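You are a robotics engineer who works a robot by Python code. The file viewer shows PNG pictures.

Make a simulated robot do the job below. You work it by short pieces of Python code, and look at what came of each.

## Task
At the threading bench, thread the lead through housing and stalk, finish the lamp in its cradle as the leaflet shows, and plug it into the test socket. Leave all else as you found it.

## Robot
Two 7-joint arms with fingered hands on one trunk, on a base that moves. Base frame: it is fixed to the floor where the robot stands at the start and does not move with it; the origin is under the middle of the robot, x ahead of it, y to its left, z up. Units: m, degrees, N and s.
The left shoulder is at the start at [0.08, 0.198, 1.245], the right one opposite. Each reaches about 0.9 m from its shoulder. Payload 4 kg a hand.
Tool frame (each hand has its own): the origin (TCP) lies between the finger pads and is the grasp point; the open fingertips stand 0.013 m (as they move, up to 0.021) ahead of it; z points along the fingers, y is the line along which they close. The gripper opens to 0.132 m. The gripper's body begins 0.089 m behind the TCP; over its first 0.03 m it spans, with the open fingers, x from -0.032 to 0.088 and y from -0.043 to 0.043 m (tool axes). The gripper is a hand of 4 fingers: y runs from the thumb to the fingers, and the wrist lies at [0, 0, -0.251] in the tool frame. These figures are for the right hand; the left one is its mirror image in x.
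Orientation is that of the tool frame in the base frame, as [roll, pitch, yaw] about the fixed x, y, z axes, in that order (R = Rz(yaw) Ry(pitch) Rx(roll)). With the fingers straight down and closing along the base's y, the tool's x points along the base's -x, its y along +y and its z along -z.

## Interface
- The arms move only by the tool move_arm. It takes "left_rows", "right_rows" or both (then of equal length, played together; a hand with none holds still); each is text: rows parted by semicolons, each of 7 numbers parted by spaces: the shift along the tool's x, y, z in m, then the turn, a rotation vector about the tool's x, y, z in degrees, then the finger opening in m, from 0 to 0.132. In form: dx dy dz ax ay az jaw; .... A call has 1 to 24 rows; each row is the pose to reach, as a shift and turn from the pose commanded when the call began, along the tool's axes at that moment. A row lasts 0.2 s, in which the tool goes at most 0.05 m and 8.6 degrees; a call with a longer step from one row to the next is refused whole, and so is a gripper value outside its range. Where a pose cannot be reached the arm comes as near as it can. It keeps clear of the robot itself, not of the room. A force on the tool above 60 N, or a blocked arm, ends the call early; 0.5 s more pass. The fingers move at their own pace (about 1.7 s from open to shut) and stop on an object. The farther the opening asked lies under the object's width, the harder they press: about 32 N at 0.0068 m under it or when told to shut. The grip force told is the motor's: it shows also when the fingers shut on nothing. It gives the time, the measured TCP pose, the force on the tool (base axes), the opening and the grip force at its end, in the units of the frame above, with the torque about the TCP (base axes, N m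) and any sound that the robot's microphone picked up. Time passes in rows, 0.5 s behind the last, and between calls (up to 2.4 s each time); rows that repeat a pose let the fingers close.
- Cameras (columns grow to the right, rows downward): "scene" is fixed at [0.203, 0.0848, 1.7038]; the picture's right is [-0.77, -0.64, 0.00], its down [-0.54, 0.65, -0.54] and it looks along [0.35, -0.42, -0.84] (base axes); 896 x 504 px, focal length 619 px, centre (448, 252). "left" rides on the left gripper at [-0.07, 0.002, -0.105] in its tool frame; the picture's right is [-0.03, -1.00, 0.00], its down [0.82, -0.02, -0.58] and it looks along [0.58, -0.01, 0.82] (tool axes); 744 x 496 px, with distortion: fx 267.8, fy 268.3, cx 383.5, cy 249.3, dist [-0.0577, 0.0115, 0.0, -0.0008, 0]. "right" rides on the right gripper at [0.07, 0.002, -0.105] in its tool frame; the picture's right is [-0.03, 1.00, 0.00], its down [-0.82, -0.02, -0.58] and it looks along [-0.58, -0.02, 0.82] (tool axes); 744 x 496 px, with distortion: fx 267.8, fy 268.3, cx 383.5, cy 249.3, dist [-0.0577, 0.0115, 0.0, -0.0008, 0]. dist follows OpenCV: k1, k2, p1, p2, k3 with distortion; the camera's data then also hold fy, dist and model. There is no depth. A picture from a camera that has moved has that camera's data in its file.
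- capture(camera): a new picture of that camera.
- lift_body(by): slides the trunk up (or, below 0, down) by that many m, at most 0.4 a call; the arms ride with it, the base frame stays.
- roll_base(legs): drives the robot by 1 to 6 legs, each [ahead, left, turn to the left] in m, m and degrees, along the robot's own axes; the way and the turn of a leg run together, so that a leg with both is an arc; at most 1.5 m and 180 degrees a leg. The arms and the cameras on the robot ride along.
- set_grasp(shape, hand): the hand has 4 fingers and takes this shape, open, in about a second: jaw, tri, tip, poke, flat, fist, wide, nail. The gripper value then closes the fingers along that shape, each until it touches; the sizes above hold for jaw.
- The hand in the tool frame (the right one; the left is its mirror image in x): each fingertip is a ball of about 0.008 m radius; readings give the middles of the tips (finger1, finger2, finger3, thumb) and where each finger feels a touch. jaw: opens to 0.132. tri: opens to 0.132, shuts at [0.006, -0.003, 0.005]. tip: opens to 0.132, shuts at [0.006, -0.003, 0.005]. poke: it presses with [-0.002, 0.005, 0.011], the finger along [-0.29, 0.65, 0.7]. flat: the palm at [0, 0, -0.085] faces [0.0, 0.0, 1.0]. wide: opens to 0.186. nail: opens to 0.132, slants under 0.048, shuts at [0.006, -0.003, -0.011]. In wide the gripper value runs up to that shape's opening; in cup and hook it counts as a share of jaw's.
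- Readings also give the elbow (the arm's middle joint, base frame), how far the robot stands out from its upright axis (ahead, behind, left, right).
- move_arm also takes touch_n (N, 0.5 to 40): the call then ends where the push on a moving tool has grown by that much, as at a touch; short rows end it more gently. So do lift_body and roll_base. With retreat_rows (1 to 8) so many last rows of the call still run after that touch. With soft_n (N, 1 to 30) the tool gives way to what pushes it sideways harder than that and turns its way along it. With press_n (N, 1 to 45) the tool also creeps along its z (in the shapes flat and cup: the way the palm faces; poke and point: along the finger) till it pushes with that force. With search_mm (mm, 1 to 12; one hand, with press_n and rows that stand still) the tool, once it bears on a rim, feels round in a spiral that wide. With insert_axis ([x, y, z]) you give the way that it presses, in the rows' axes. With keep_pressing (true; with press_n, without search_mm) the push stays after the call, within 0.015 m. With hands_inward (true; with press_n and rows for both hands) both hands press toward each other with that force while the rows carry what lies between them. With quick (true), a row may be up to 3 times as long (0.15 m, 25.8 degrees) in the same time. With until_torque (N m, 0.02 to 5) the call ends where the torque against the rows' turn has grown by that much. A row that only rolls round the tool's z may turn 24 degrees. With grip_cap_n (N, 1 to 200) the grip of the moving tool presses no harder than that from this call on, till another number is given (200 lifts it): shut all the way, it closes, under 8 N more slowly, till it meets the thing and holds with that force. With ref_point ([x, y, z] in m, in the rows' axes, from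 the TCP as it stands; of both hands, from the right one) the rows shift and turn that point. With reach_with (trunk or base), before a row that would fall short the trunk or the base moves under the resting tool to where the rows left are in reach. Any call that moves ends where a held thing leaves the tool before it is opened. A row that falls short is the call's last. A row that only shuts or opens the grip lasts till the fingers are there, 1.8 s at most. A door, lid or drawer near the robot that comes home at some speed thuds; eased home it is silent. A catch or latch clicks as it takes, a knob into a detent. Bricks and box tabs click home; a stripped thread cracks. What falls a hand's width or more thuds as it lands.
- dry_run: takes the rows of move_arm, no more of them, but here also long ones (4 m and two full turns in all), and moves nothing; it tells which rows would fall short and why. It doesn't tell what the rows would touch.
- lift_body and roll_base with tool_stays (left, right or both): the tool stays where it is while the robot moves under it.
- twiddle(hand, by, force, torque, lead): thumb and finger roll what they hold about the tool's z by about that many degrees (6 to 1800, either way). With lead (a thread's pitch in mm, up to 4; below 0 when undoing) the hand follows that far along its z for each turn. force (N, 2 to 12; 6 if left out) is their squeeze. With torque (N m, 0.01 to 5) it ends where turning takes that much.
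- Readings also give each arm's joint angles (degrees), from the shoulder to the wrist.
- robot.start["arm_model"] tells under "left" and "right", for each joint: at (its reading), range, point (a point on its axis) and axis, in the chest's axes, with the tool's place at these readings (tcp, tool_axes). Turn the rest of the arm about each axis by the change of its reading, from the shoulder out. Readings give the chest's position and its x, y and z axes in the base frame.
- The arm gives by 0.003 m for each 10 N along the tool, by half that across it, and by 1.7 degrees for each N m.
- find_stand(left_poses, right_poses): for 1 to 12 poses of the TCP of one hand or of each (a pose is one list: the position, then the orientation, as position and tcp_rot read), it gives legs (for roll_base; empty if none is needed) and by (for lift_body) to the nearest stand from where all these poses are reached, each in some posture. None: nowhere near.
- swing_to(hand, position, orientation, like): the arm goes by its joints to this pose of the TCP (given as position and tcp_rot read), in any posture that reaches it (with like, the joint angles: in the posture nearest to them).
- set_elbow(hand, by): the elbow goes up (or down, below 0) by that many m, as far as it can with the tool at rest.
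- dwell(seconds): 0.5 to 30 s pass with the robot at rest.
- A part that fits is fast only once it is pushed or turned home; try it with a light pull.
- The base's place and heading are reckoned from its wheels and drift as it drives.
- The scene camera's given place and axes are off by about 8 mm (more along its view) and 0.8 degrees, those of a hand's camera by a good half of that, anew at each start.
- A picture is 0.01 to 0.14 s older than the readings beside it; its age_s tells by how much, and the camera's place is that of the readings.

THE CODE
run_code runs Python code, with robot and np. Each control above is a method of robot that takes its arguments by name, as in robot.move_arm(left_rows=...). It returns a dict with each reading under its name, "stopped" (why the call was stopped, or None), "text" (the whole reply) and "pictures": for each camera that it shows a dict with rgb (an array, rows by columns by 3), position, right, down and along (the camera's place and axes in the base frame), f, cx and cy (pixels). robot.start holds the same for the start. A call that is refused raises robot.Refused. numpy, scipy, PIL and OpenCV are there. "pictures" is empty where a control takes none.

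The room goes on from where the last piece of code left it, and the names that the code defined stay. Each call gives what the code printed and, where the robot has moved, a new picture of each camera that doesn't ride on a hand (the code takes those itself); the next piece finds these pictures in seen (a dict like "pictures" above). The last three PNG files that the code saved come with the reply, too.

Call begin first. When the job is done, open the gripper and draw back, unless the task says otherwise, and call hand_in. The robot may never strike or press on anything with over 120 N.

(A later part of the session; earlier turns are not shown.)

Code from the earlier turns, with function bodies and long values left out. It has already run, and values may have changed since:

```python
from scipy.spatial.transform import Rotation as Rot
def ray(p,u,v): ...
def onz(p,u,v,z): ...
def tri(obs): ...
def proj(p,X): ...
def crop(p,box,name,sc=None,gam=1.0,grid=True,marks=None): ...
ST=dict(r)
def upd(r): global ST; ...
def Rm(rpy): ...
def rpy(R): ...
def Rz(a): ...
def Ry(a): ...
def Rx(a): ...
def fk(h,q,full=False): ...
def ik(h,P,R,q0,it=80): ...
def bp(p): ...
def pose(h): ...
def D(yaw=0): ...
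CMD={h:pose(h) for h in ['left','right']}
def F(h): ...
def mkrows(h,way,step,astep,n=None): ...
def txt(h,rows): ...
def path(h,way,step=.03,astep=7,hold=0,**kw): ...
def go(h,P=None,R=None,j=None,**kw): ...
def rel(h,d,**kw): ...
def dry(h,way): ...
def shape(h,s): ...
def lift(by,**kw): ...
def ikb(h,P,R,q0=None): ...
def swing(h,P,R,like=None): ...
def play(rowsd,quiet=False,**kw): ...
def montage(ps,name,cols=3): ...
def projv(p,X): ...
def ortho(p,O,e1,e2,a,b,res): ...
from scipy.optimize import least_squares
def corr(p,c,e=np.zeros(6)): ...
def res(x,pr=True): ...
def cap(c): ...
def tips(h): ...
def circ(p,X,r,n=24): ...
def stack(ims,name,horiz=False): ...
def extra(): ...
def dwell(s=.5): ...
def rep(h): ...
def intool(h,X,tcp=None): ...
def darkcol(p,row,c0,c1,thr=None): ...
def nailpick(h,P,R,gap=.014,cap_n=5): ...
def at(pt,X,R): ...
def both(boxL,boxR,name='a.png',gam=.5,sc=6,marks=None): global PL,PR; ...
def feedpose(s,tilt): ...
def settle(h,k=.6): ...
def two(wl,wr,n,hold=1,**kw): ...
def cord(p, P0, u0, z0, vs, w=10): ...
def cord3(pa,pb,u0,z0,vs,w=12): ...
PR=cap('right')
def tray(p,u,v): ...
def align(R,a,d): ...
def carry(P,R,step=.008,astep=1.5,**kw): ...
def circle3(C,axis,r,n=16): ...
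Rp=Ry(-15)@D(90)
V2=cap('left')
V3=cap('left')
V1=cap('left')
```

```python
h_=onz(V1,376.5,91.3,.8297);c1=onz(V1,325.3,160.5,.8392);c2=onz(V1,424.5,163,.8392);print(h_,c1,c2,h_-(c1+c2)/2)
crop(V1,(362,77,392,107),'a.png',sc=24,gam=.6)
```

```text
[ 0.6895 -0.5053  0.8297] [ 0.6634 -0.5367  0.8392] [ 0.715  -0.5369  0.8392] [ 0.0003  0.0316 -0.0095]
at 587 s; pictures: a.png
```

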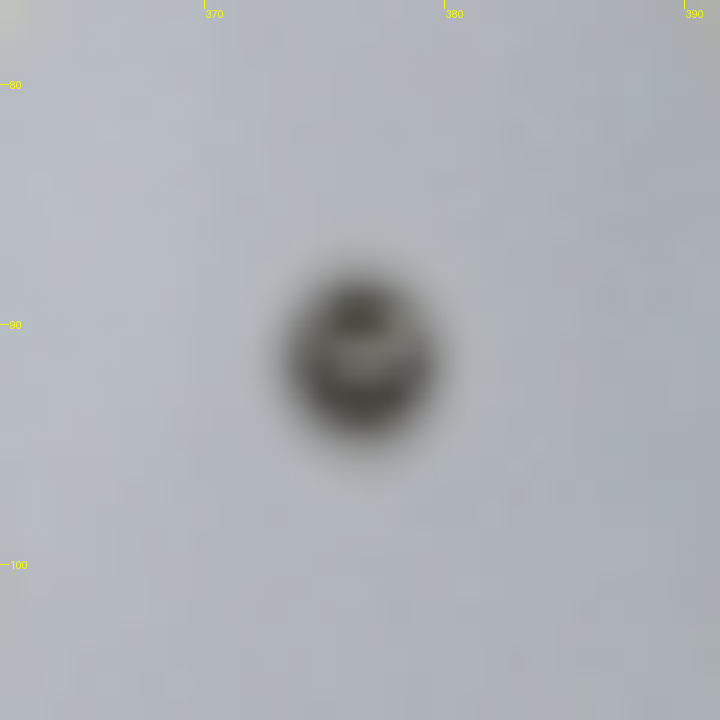

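```python
settle('right',1);P,R=CMD['right'];Gp=P+R@[-.018,0,-.004];print(Gp)
go('right',at((-.018,0,-.004),(Gp[0],Gp[1]+.003,.806),D(90)),D(90),step=.003,astep=3,hold=1)
go('right',j=.016,hold=2,quiet=True)
rel('right',(0,0,.05),step=.008,quiet=True)
dwell();V1=cap('left');im0=crop(V1,(305,0,445,220),None,sc=3,gam=.5)
go('left',(.66,-.48,.92),D(90),quiet=True)
shape('left','jaw')
go('left',(.60,-.10,.88),D(90),quiet=True)
go('left',(.60,-.10,.845),D(90),hold=2,quiet=True);dwell();W1=cap('left')
go('left',(.60,-.06,.88),D(180),quiet=True)
go('left',(.57,-.055,.845),D(180),hold=2,quiet=True);dwell();W2=cap('left')
go('left',(.60,-.055,.88),D(225),quiet=True)
go('left',(.60,-.055,.86),D(272),hold=2);dwell();W3=cap('left')
stack([im0,crop(W1,(300,10,450,230),None,sc=3),crop(W3,(300,100,450,320),None,sc=3)],'a.png',True)
crop(W2,(260,170,490,300),'b.png',sc=6)
```

```text
[ 0.6759 -0.9342  0.8292]
right P [ 0.6754 -0.9505  0.8028] z [ 0.003  0.    -1.   ] y [-1.    -0.    -0.003] F [ 0.9 -0.2 -0.2] T [-0.02  0.01  0.04] gap 0.0 gf 4.3 q [29, 27, 16, 42, 148, 102, -61]
  > right_touch: [-, [-0.0184, 0.0012, -0.0054], [-0.0187, -0.0007, -0.0052], -]
left P [ 0.5989 -0.0548  0.858 ] z [ 0.002 -0.005 -1.   ] y [0.999 0.037 0.002] F [-0.1 -0.2  0. ] T [-0.04 -0.01  0.03] gap 0.1314 gf 0.0 q [34, 10, 22, 71, 134, 130, 102]
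at 609 s; pictures: scene, a.png, b.png
```

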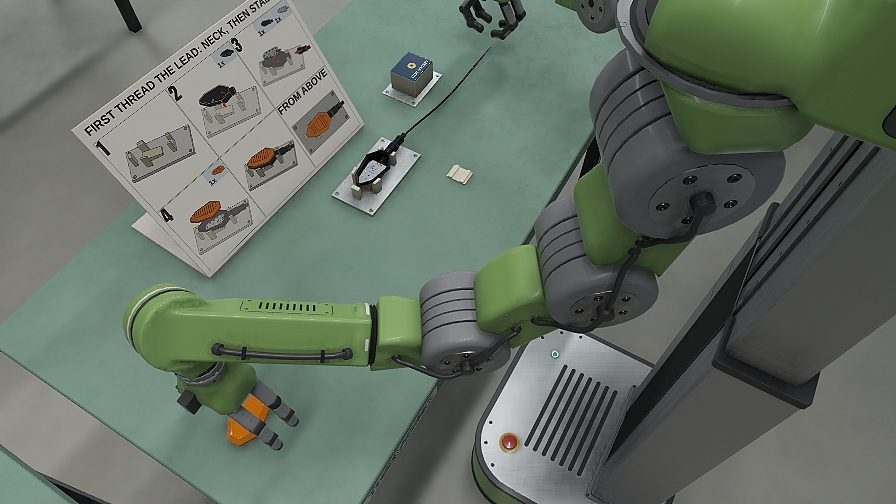

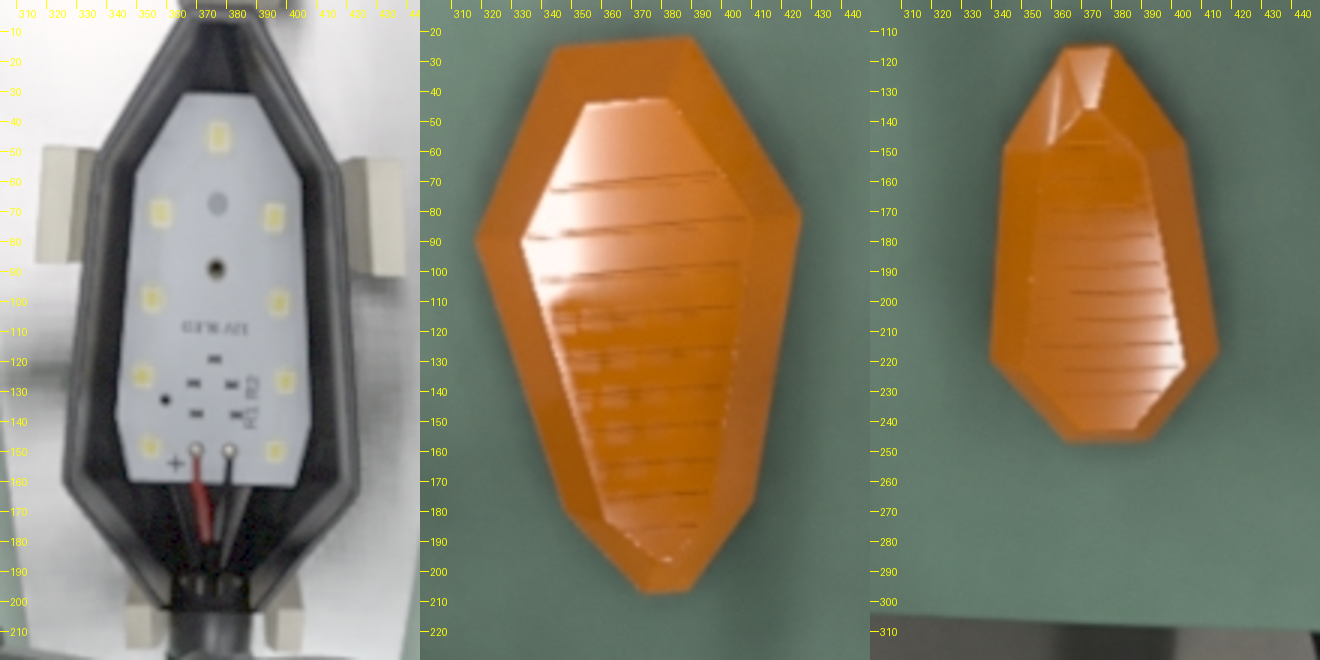

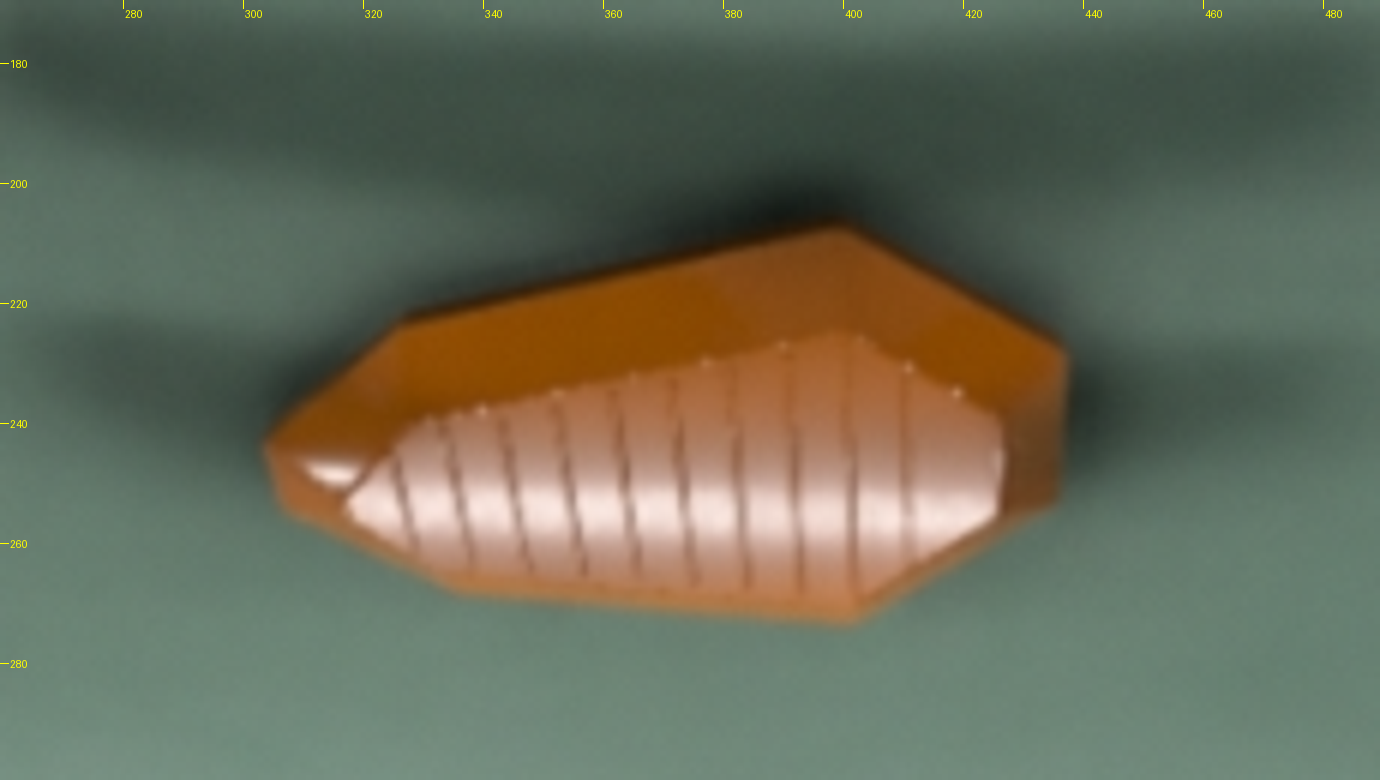

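```python
LN={}
for nm,a,b,c in [('near',(317.7,90),(399.5,206.7),(416,216)),('far',(426.7,80),(401.5,273),(339.3,218.5)),('topnear',(333.3,90),(400,224.5),(404.7,221.5)),('nose',(381.3,207),(305,249),(372.3,114.5)),('rear',(367.3,23.5),(436.7,240.5),(379,246)),('shnear',(348,180),(326,223.5),(404.7,147)),('shfar',(411,176),(335,268),(344,148.5)),('topnose',(382.7,196.3),(316.5,254),(373,135))]:
    LN[nm],e=tri([(W1,*a),(W2,*b),(W3,*c)]);print(nm,LN[nm],e)
dln=LN['nose']-LN['rear'];print(np.linalg.norm(dln),np.degrees(np.arctan2(dln[1],dln[0])))
```

```text
near [ 0.571  -0.0409  0.8039] [0.0002, 0.001, 0.0008]
far [ 0.6237 -0.036   0.8034] [0.0002, 0.0006, 0.0008]
topnear [ 0.5795 -0.0404  0.8111] [0.0003, 0.0008, 0.0007]
nose [ 0.6031 -0.1029  0.805 ] [0.0002, 0.0008, 0.0006]
rear [ 0.5952 -0.0146  0.8035] [0.0001, 0.0009, 0.0008]
shnear [ 0.5835 -0.0865  0.8045] [0.0001, 0.0006, 0.0005]
shfar [ 0.6194 -0.0836  0.8044] [0.0003, 0.0005, 0.0008]
topnose [ 0.6029 -0.0935  0.8108] [0.0008, 0.0004, 0.0011]
0.08858178234880798 -84.90858883555435
at 609 s; pictures: none, as the robot has not moved
```

```python
wc=(LN['near']+LN['far'])/2;dn=dln/np.linalg.norm(dln);yl=275.1;cg=wc+dn*.002;print(cg)
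shape('left','nail');go('left',j=.048,quiet=True);settle('left',.8);print(ST['left_fingertips'],ST['left_finger_gap'])
go('left',(cg[0],cg[1],.835),D(yl),step=.01,hold=1,quiet=True);settle('left')
go('left',(cg[0],cg[1],.816),D(yl),step=.006,hold=1,quiet=True);settle('left');rep('left')
PL=cap('left');crop(PL,(270,70,480,320),'a.png',sc=4,gam=.8,marks=[LN[k] for k in ['near','far','nose','rear']])
```

```text
[ 0.5975 -0.0405  0.8037]
[[-0.0187, 0.0317, -0.0116], [0.0172, 0.0307, -0.0104], [0.0177, -0.0315, -0.0114], [-0.0176, -0.0316, -0.0105]] 0.048
left P [ 0.5968 -0.0422  0.815 ] z [-0.005 -0.    -1.   ] y [ 0.996  0.089 -0.005] F [ 0.2 -0.6 -0.4] T [-0.03  0.01 -0.01] gap 0.048 gf 0.1 q [35, 14, 16, 66, 140, 118, 111]
at 616 s; pictures: scene, a.png
```

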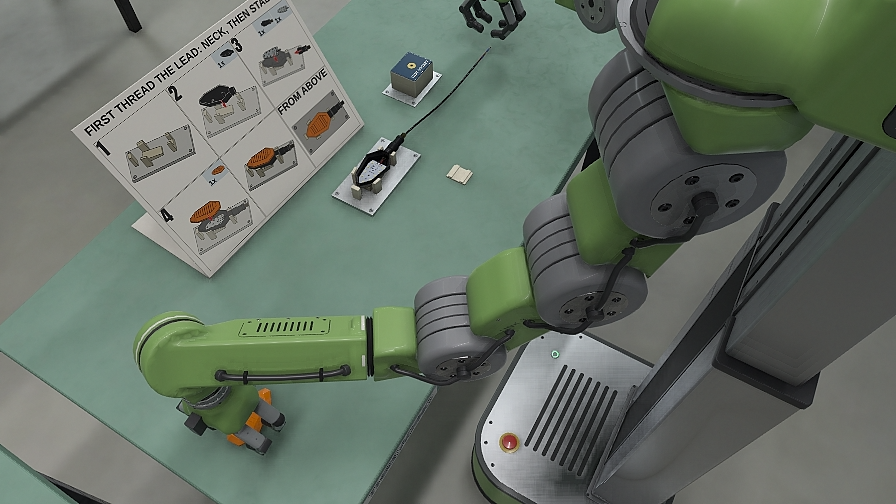

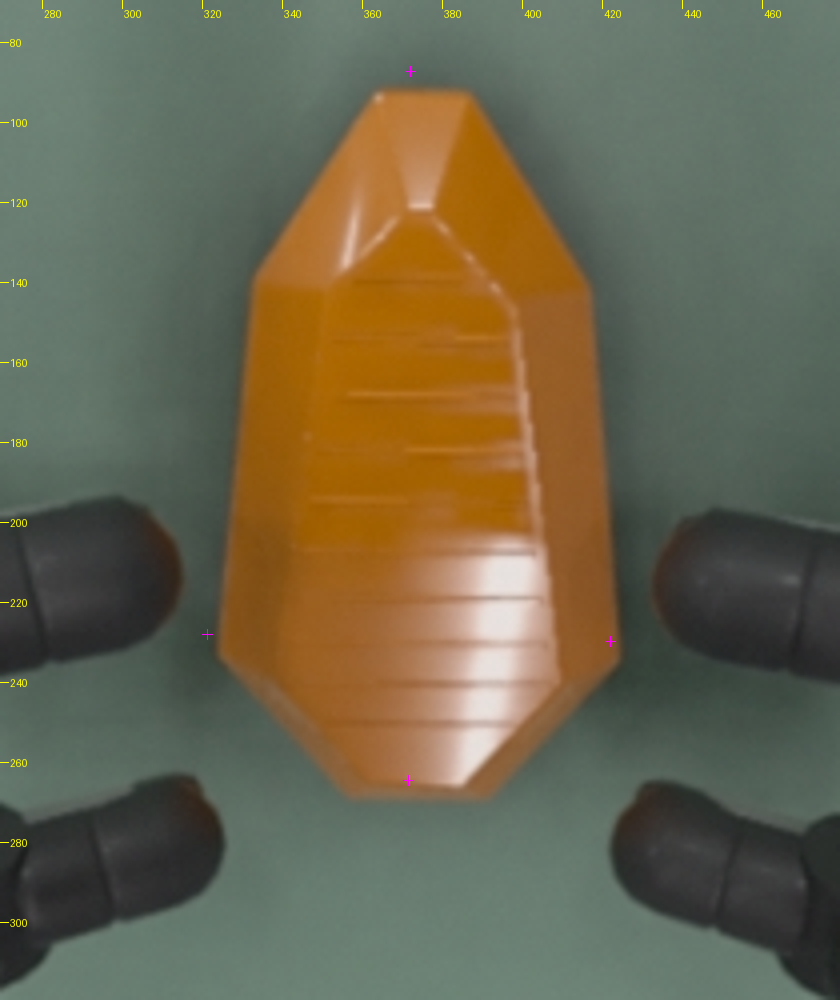

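```python
a_=intool('left',onz(PL,323.7,233,.804),PL['tcp']);b_=intool('left',onz(PL,424.7,234,.804),PL['tcp']);print(a_,b_)
m_=(a_+b_)/2
go('left',CMD['left'][0]+CMD['left'][1]@[m_[0]-.001,0,.010],step=.003,hold=1,quiet=True)
rel('left',(0,0,-.012),step=.001,touch_n=3);dwell();rep('left');extra()
im0=crop(cap('left'),(280,90,470,330),None,sc=3,gam=.8);im0.save('a.png')
```

```text
[0.0064 0.0263 0.0109] [ 0.006  -0.0272  0.0111]
STOPPED stopped in row 11 (left hand): the force on the tool changed by as much as was asked; the commanded pose now lies on the row's line, as far along as the tool got
left P [ 0.596  -0.0365  0.7984] z [-0.004  0.001 -1.   ] y [ 0.996  0.089 -0.003] F [-0.2  0.3  1.1] T [ 0.03  0.   -0.04] gap 0.0483 gf 0.1 q [36, 16, 13, 64, 143, 113, 113]
  > left_touch: [-, [0.019, 0.0281, -0.0017], [0.0181, -0.0278, -0.0013], -]
  > stopped in row 11 (left hand): the force on the tool changed by as much as was asked; the commanded pose now lies on the row's line, as far along as the tool got
left P [ 0.5961 -0.0367  0.7983] z [-0.004  0.001 -1.   ] y [ 0.996  0.089 -0.003] F [-0.3  0.6  2. ] T [ 0.03  0.02 -0.03] gap 0.0483 gf 0.0 q [36, 16, 13, 64, 143, 113, 113]
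  > left_touch: [-, [0.0185, 0.0277, -0.0015], [0.0187, -0.0278, -0.0022], -]
at 621 s; pictures: scene, a.png
```

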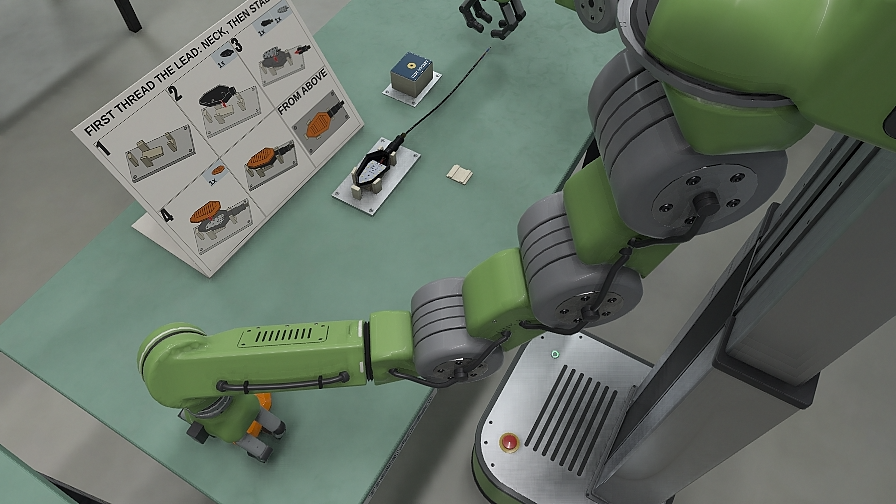

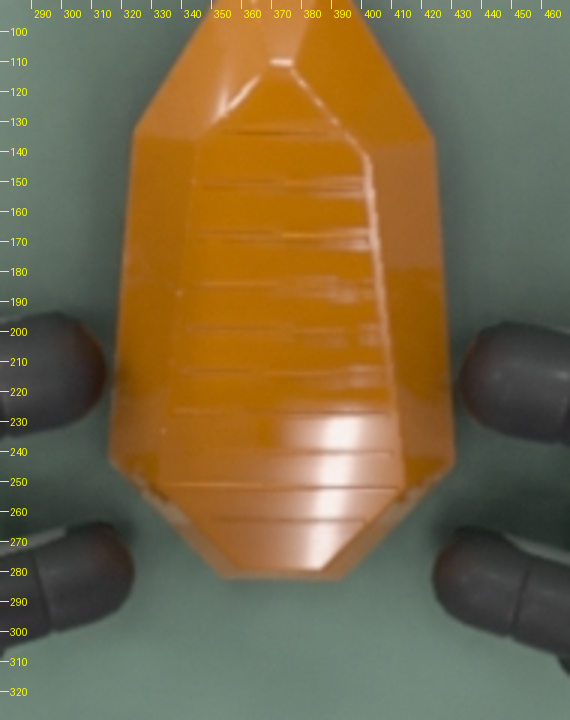

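```python
rel('left',(0,0,.0017),hold=1,quiet=True)
go('left',j=0,hold=4,grip_cap_n=6);print(ST['left_fingertips'])
im0=crop(cap('left'),(280,50,470,330),None,sc=3,gam=.8)
rel('left',(0,0,.012),step=.003,hold=2);print(ST['left_fingertips'])
PL=cap('left');stack([im0,crop(PL,(280,50,470,330),None,sc=3,gam=.8)],'a.png',True)
```

```text
left P [ 0.5971 -0.0346  0.7993] z [-0.003 -0.    -1.   ] y [ 0.996  0.089 -0.003] F [-0.4  0.2  1.6] T [-0.05 -0.01 -0.03] gap 0.0314 gf 4.4 q [36, 16, 13, 64, 143, 114, 112]
  > left_touch: [[-0.0182, 0.0232, -0.0082], [0.0148, 0.0146, -0.0068], [0.0147, -0.0127, -0.0062], [-0.0176, -0.0212, -0.0084]]
[[-0.018, 0.0291, -0.0109], [0.018, 0.0189, -0.0102], [0.0177, -0.0181, -0.0106], [-0.0182, -0.0264, -0.01]]
left P [ 0.5979 -0.0363  0.8109] z [-0.004  0.001 -1.   ] y [ 0.996  0.089 -0.003] F [-0.4  0.5  0.9] T [-0.01 -0.01  0.  ] gap 0.0305 gf 4.4 q [36, 15, 15, 65, 141, 116, 111]
  > left_touch: [[-0.0154, 0.0257, -0.0047], [0.0151, 0.0157, -0.0064], [0.0146, -0.0131, -0.0083], [-0.0165, -0.0218, -0.006]]
[[-0.018, 0.0291, -0.0109], [0.018, 0.0189, -0.0102], [0.0169, -0.0176, -0.0108], [-0.0186, -0.0269, -0.0102]]
at 625 s; pictures: scene, a.png
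```

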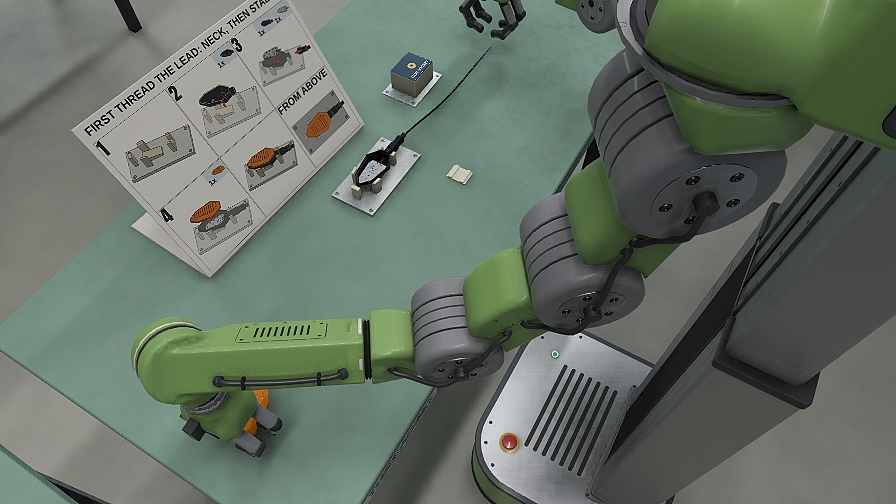

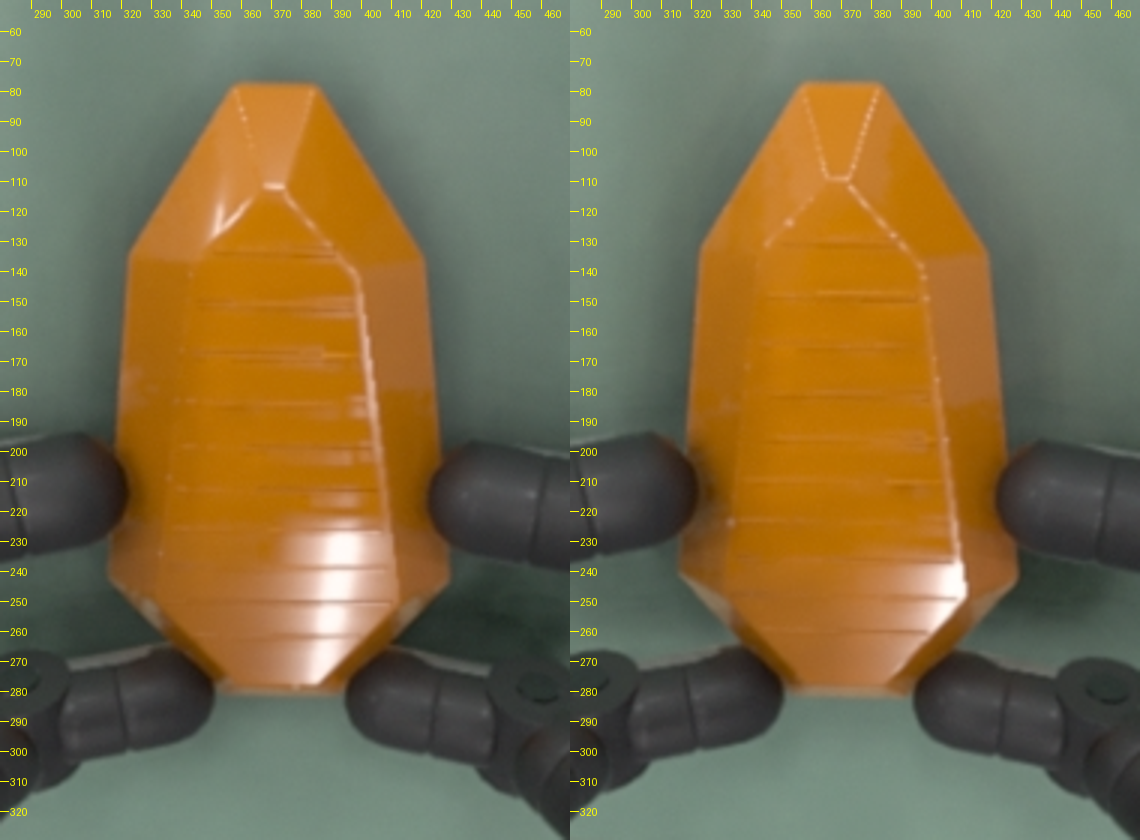

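```python
settle('left',.8)
path('left',[((.60,-.10,.828),D(275),None),((.60,-.16,.828),D(185),None),((.61,-.24,.828),D(90),None)],step=.012,astep=5,quiet=True)
print(ST['left_fingertips'],ST['left_finger_gap'])
path('left',[((.65,-.36,.868),D(90),None),((.690,-.535,.868),D(90),None)],step=.012,hold=2,quiet=True);settle('left');rep('left');extra()
go('right',(.66,-.90,.90),D(90),quiet=True);shape('right','jaw')
go('right',(.66,-.70,.90),Rx(12)@D(90),quiet=True)
go('right',(.675,-.66,.875),Rx(12)@D(90),j=.08,hold=3,quiet=True);settle('right')
both((290,30,460,330),(290,260,460,430),sc=3,gam=.6)
```

```text
[[-0.018, 0.0291, -0.0109], [0.018, 0.0189, -0.0102], [0.0179, -0.0182, -0.0112], [-0.0186, -0.0269, -0.0102]] 0.0304
left P [ 0.6898 -0.5343  0.8696] z [ 0.    -0.003 -1.   ] y [-1.    -0.002 -0.   ] F [-0.3 -0.1 -0.2] T [0.01 0.01 0.01] gap 0.0304 gf 3.8 q [-26, 23, 24, 50, 140, 119, -14]
  > left_touch: [[-0.0148, 0.025, -0.004], [0.0158, 0.0152, -0.0059], [0.0153, -0.0129, -0.0079], [-0.0173, -0.0228, -0.0046]]
at 648 s; pictures: scene, a.png
```

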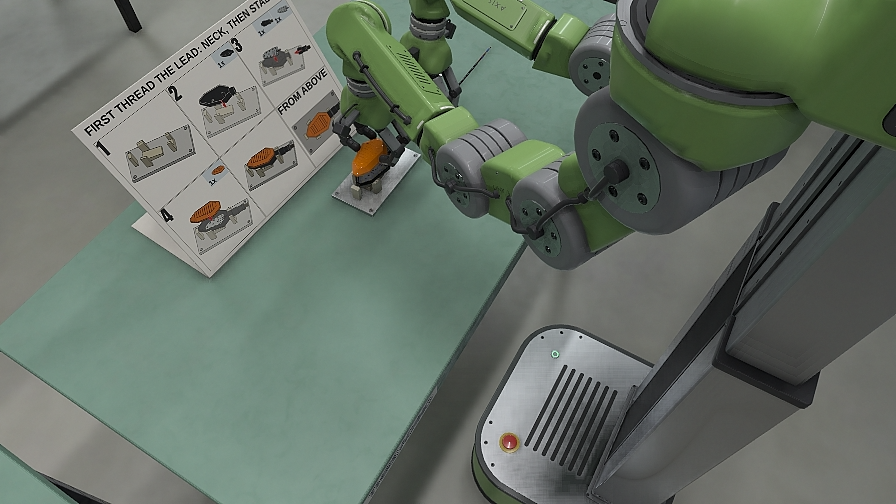

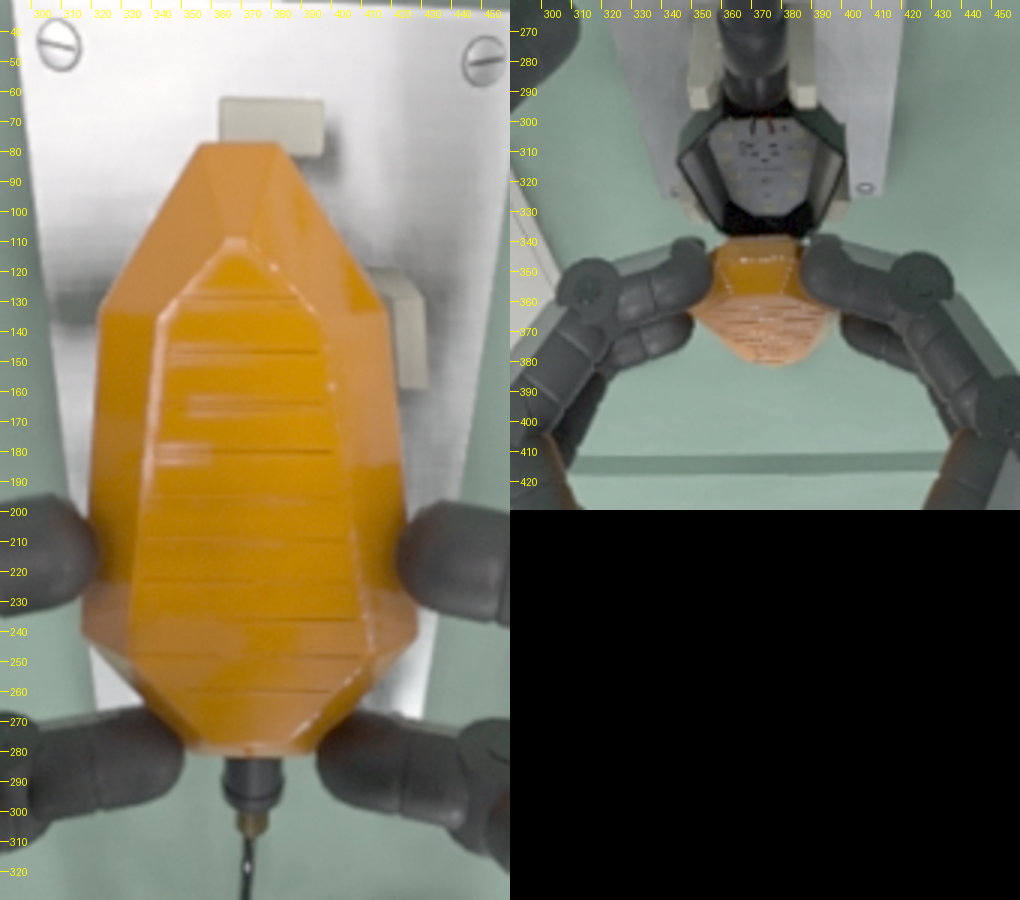

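```python
def fitpose(model,obs,x0):
    def f(x):
        R=Rot.from_rotvec(x[3:]).as_matrix()
        return np.concatenate([proj(p,x[:3]+R@np.array(model[k]))-np.array(uv) for p,k,uv in obs])
    s=least_squares(f,x0,x_scale=[.001]*3+[.01]*3);return s.x[:3],Rot.from_rotvec(s.x[3:]).as_matrix(),np.sqrt(np.mean(s.fun**2))
for uv in [(373,206.7),(389.3,206.3),(344.5,25),(390.3,21.7)]: print(onz(W1,*uv,.804))
LM={'n-':(-.0052,.0649,0),'n+':(.0052,.0649,0),'s-':(-.018,.0467,0),'s+':(.018,.0467,0),'w-':(-.0265,0,0),'w+':(.0265,0,0),'r':(0,-.0237,0),'tn':(0,.0555,.007)}
ob=[(PL,'n-',(356.3,77.3)),(PL,'n+',(383.7,77.3)),(PL,'s-',(322.7,132.5)),(PL,'s+',(419,134.5)),(PL,'w-',(317,241)),(PL,'w+',(429,241.5)),(PL,'r',(372.5,281.3)),(PL,'tn',(368,109.5))]
Pl,Rl,e=fitpose(LM,ob,[.69,-.535,.874,0,0,0]);print(Pl,Rot.from_matrix(Rl).as_rotvec(degrees=True),e,intool('left',Pl,PL['tcp']))
print(proj(PR,Pl+Rl@LM['w-']),proj(PR,Pl+Rl@LM['w+']),proj(PR,Pl+Rl@LM['r']))
# housing against the far post, from the last top view
pa=onz(V1,316,86.7,.8383);pb=onz(V1,439.3,91,.8383);c1=onz(V1,325.3,160.5,.8392);c2=onz(V1,424.5,163,.8392);print(pa,pb,c1,c2)
print('now far post',onz(PL,432.3,158.5,.8383),'nosepost',onz(PL,397,81,.8378),onz(PL,362.7,62,.8378),onz(PL,397.3,63,.8378))
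print('R housing',onz(PR,345.3,311.5,.8392),onz(PR,401.5,310,.8392))
```

```text
[ 0.598  -0.1035  0.804 ]
[ 0.608 -0.103  0.804]
[ 0.5853 -0.0155  0.804 ]
[ 0.6053 -0.0139  0.804 ]
[ 0.6885 -0.5315  0.8763] [-3.0703 -1.7255  1.0834] 0.7713919345478898 [-0.0017  0.0015 -0.0067]
[406.4812 352.285 ] [341.8721 355.7211] [371.6508 343.5078]
[ 0.6621 -0.5031  0.8383] [ 0.7185 -0.5035  0.8383] [ 0.6635 -0.5366  0.8392] [ 0.715  -0.5367  0.8392]
now far post [ 0.7191 -0.5037  0.8383] nosepost [ 0.6986 -0.4688  0.8378] [ 0.683  -0.4618  0.8378] [ 0.6984 -0.4618  0.8378]
R housing [ 0.7148 -0.5363  0.8392] [ 0.6644 -0.537   0.8392]
at 648 s; pictures: none, as the robot has not moved
```

```python
import inspect
print(LM)
print(pose('left'),CMD['left'])
```

```text
{'n-': (-0.0052, 0.0649, 0), 'n+': (0.0052, 0.0649, 0), 's-': (-0.018, 0.0467, 0), 's+': (0.018, 0.0467, 0), 'w-': (-0.0265, 0, 0), 'w+': (0.0265, 0, 0), 'r': (0, -0.0237, 0), 'tn': (0, 0.0555, 0.007)}
(array([ 0.69  , -0.5332,  0.8697]), array([[ 0.0017, -1.    ,  0.    ],
       [-1.    , -0.0017, -0.0052],
       [ 0.0052, -0.    , -1.    ]])) (array([ 0.6899, -0.5346,  0.869 ]), array([[ 0.001 , -1.    ,  0.    ],
       [-1.    , -0.001 , -0.0021],
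       [ 0.0021, -0.    , -1.    ]]))
at 648 s; pictures: none, as the robot has not moved
```

```python
PL=cap('left');PR=cap('right')
crop(PL,(0,0,744,496),'l.png',sc=2,gam=.6)
crop(PR,(0,0,744,496),'r.png',sc=2,gam=.6)
rep('left');rep('right')
```

```text
left P [ 0.69   -0.5332  0.8697] z [ 0.    -0.005 -1.   ] y [-1.    -0.002 -0.   ] F [-0.1  0.4  0.1] T [0.   0.01 0.02] gap 0.0306 gf 4.3 q [-26, 23, 24, 50, 140, 119, -14]
right P [ 0.6742 -0.6601  0.8744] z [ 0.003  0.206 -0.979] y [-1.     0.001 -0.003] F [ 0.9 -0.3  0. ] T [-0.02  0.01  0.02] gap 0.0797 gf 0.2 q [1, 5, 33, 65, 146, 129, -45]
at 648 s; pictures: l.png, r.png
```

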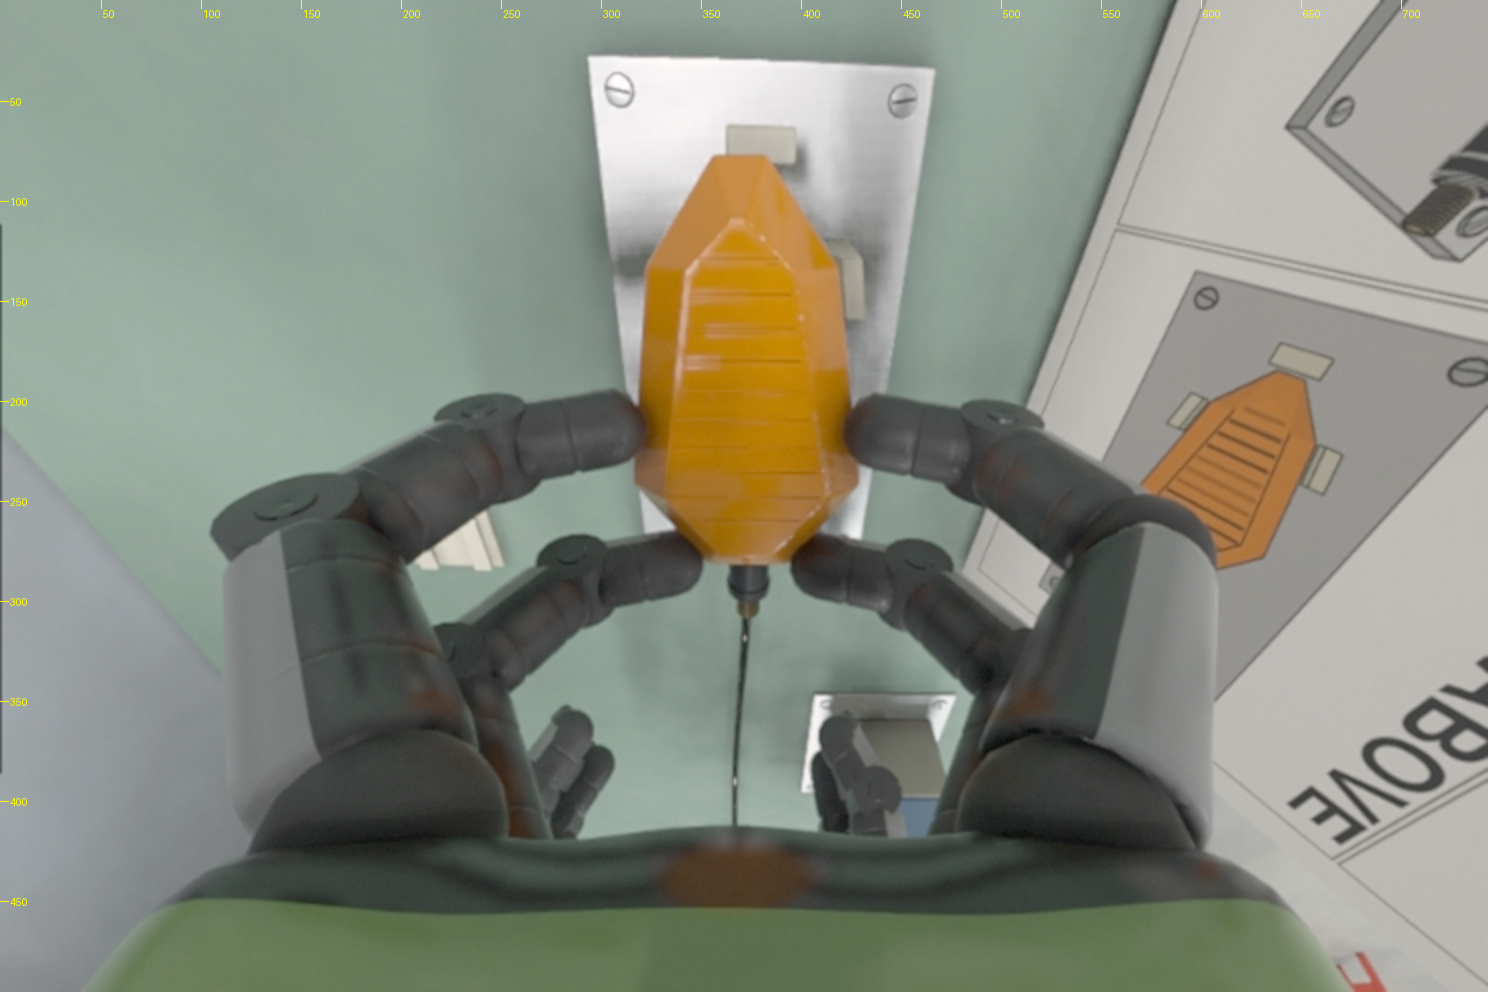

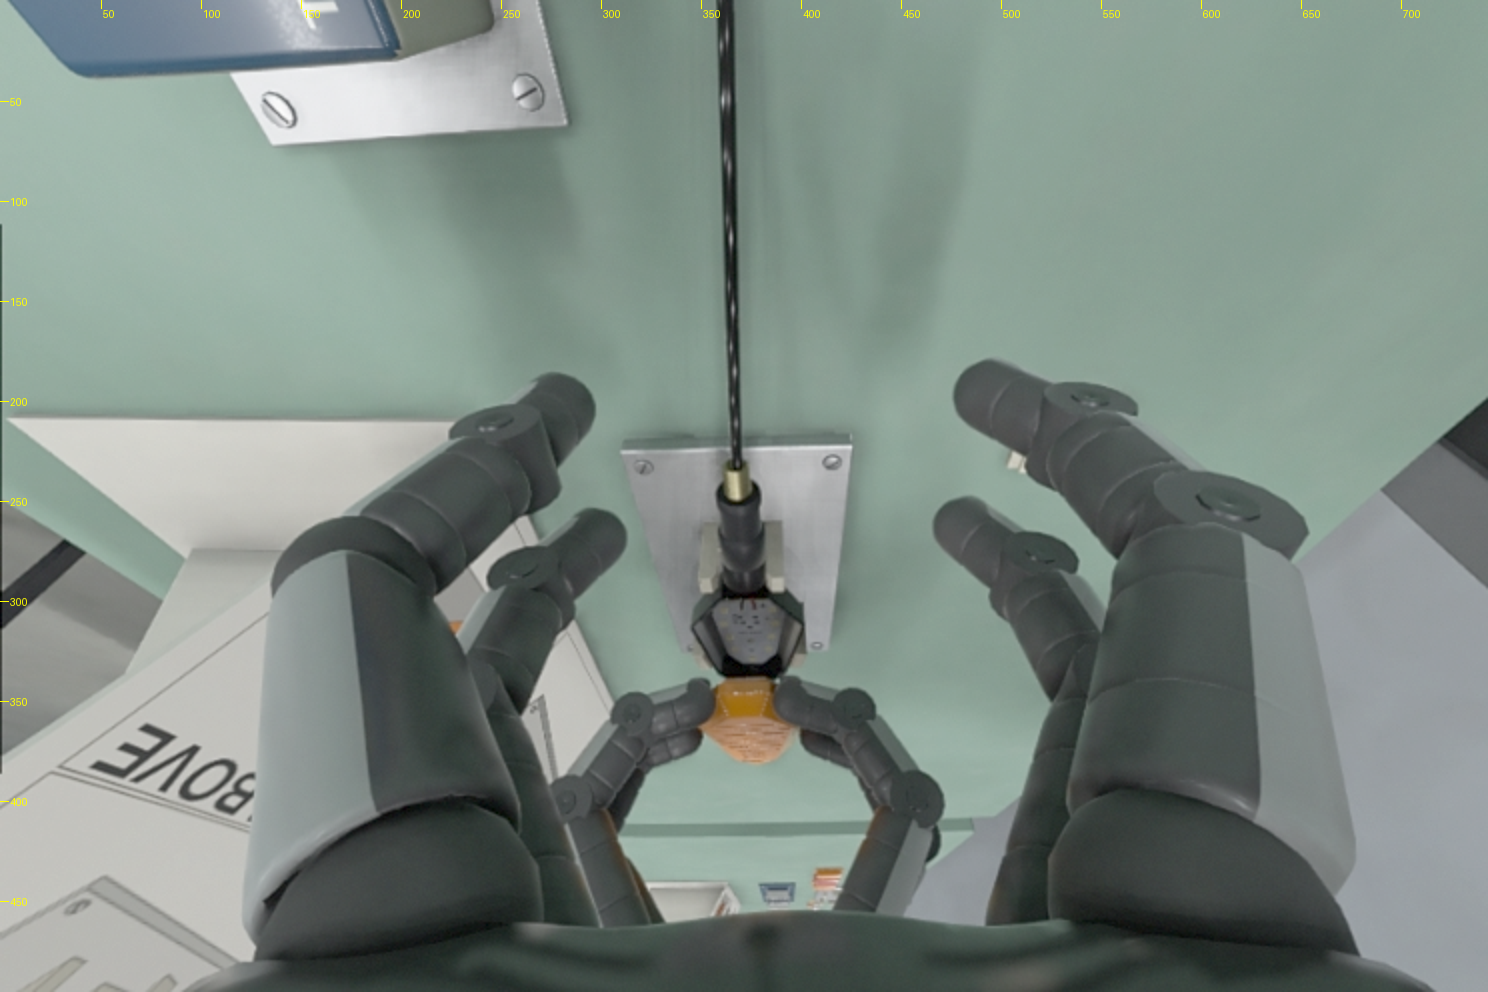

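```python
print(np.array(ST['left_fingertips']))
Rl=Rz(-1.0)@D(90)
go('left',(0.6908,-0.5392,0.850),Rl,step=.005,hold=2,touch_n=4)
extra()
both((300,40,460,320),(320,250,430,390),sc=5,gam=.6)
```

```text
[[-0.018   0.0291 -0.0109]
 [ 0.018   0.0189 -0.0102]
 [ 0.0179 -0.0182 -0.0112]
 [-0.0186 -0.0269 -0.0102]]
left P [ 0.6904 -0.5376  0.8505] z [ 0. -0. -1.] y [-1.     0.017 -0.   ] F [ 0.8 -0.  -0.3] T [ 0.    0.02 -0.01] gap 0.0306 gf 4.2 q [-26, 26, 20, 48, 142, 114, -12]
  > left_touch: [[-0.0146, 0.0245, -0.0037], [0.0155, 0.0148, -0.0065], [0.0147, -0.0134, -0.0085], [-0.0163, -0.0221, -0.0047]]
  > left_touch: [[-0.0146, 0.0245, -0.0037], [0.0155, 0.0148, -0.0065], [0.0147, -0.0134, -0.0085], [-0.0163, -0.0221, -0.0047]]
at 649 s; pictures: scene, a.png
```

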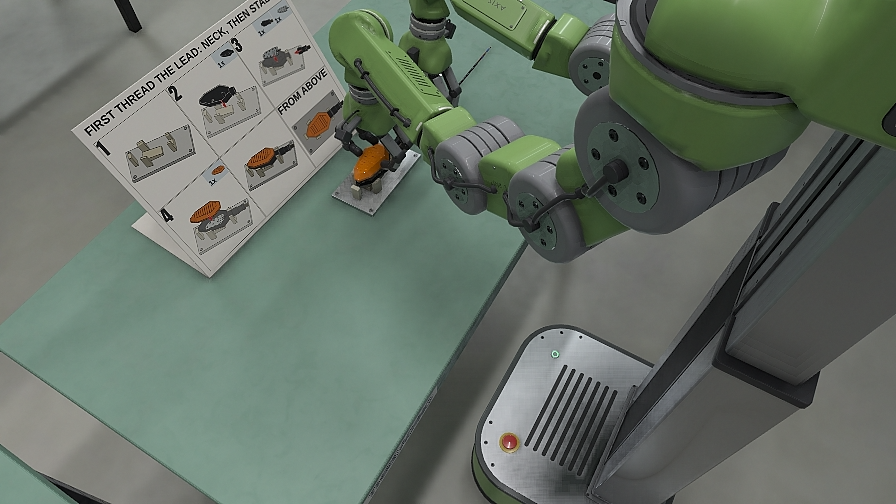

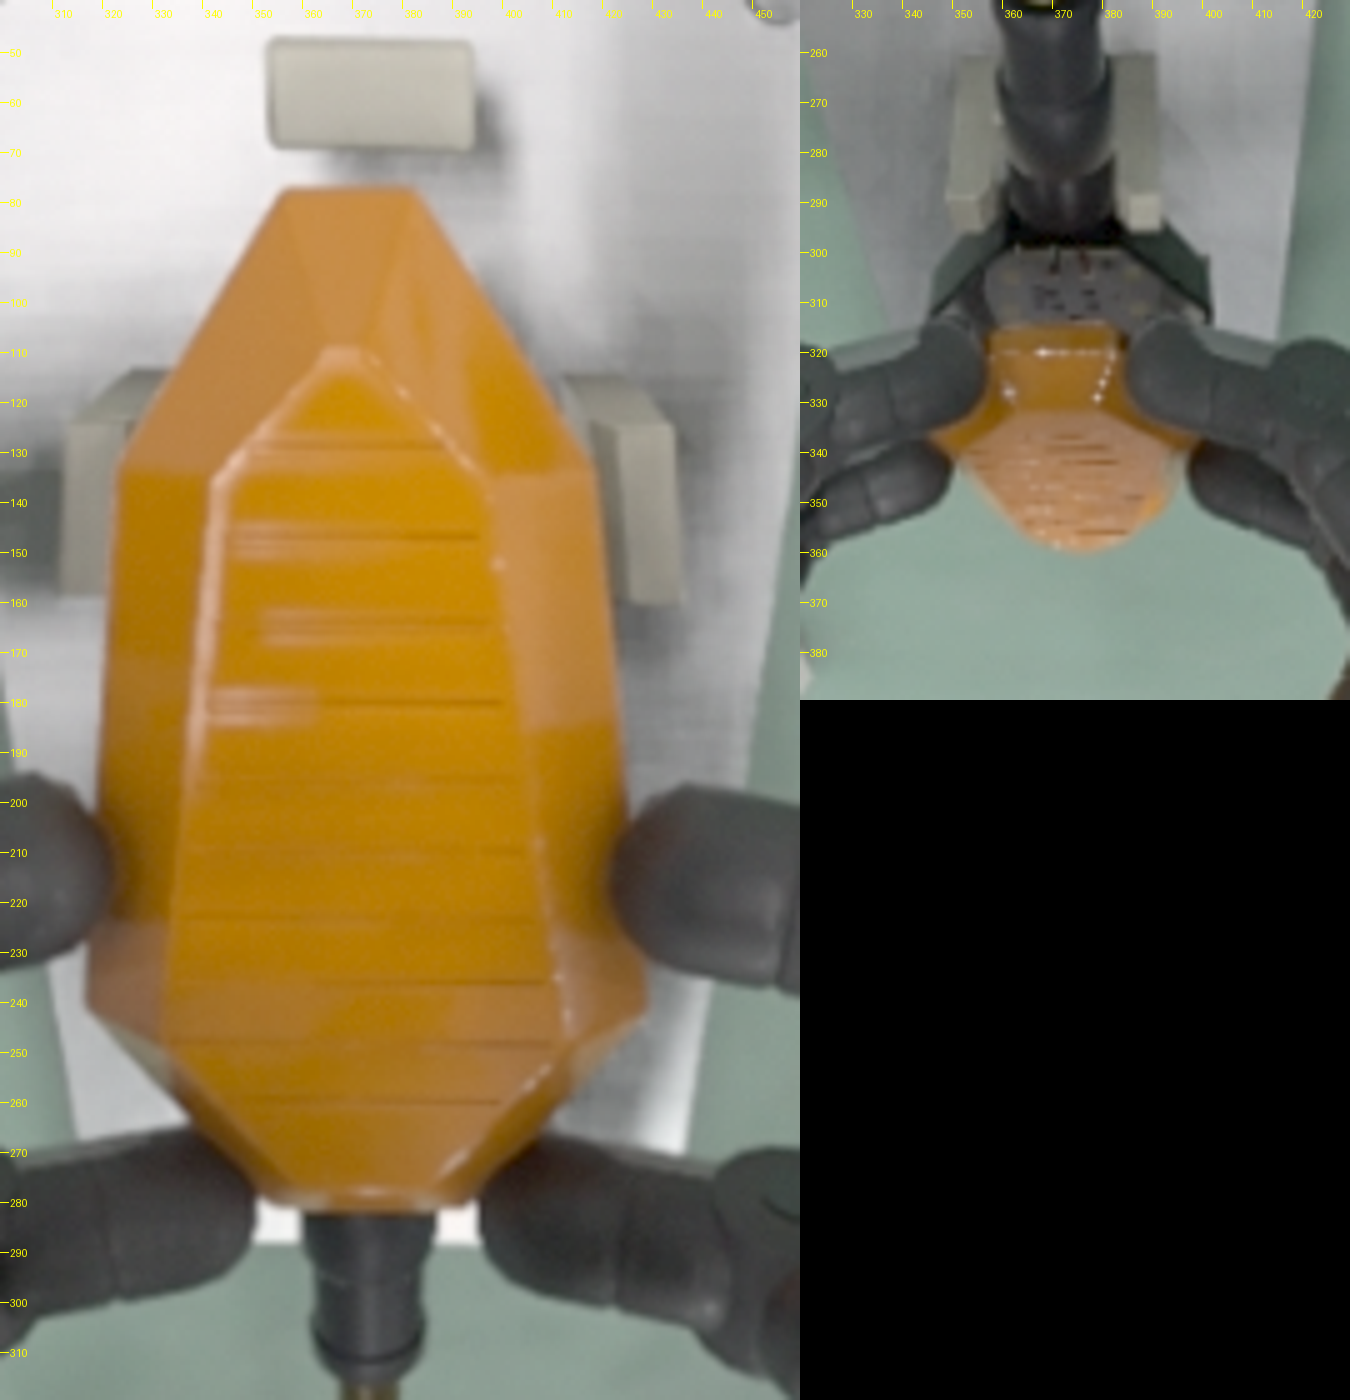

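```python
def px(x,y,o=(300,40),s=5): return (o[0]+x/s-.5,o[1]+y/s-.5)
obs=[(PL,'n-',px(283,187)),(PL,'n+',px(414,187)),(PL,'s-',px(116,470)),(PL,'s+',px(596,470)),(PL,'w-',px(86,1003)),(PL,'w+',px(647,1013)),(PL,'r',px(372,1208)),(PL,'tn',px(341,347))]
Po,Ro,e=fitpose(LM,obs,np.r_[.6897,-.5368,.857,0,0,0])
print(Po,np.degrees(Rot.from_matrix(Ro).as_rotvec()),e)
for k in LM: print(k,(Po+Ro@np.array(LM[k])).round(4))
for n,q in dict(nTL=(275,38),nTR=(475,40),nBR=(473,148),nBL=(274,146),lTo=(66,425),lBo=(60,593),rTi=(620,422),rTo=(674,422),rBo=(683,602),rBi=(628,602)).items():
    print(n,onz(PL,px(*q),.838) if True else '')
crop(PR,(335,280,415,365),'a.png',sc=12,gam=.45,marks=[Po+Ro@np.array(LM[k]) for k in LM])
```

```text
[ 0.6906 -0.5359  0.8562] [-3.3436 -2.3243  0.4367] 0.7994063928064472
n- [ 0.685  -0.4712  0.8522]
n+ [ 0.6954 -0.4711  0.8526]
s- [ 0.6723 -0.4894  0.8527]
s+ [ 0.7083 -0.4891  0.8542]
w- [ 0.6641 -0.5361  0.8551]
w+ [ 0.7171 -0.5357  0.8572]
r [ 0.6907 -0.5596  0.8575]
tn [ 0.6899 -0.4801  0.8599]
Traceback (most recent call last):
  File "code110", line 7, in <module>
    print(n,onz(PL,px(*q),.838) if True else '')
            ~~~^^^^^^^^^^^^^^^^
TypeError: onz() missing 1 required positional argument: 'z'
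at 649 s; pictures: none, as the robot has not moved
```

```python
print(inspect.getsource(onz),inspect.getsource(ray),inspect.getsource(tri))
for n,q in dict(nTL=(275,38),nTR=(475,40),nBR=(473,148),nBL=(274,146),lTo=(66,425),lBo=(60,593),rTi=(620,422),rTo=(674,422),rBo=(683,602),rBi=(628,602)).items():
    print(n,onz(PL,*px(*q),.838))
crop(PR,(335,280,415,365),'a.png',sc=12,gam=.45,marks=[Po+Ro@np.array(LM[k]) for k in LM])
```

```text
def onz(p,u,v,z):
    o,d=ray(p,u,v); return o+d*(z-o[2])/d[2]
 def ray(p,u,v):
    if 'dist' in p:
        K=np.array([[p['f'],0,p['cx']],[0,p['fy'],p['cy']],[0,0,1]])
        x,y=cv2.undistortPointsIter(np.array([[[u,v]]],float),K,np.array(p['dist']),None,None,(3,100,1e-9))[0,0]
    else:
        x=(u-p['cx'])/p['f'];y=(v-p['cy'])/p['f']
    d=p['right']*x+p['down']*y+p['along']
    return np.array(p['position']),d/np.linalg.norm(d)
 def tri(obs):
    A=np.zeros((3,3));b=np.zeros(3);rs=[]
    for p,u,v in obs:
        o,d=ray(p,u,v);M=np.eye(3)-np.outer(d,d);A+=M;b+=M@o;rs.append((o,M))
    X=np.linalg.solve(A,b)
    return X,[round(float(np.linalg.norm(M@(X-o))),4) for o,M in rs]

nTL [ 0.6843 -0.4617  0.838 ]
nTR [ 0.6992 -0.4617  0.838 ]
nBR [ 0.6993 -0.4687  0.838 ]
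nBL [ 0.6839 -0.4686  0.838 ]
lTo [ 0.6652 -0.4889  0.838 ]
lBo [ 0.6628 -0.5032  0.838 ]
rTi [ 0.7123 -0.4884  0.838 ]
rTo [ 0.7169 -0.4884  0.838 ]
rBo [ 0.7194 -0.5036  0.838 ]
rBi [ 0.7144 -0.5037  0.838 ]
at 649 s; pictures: a.png
```

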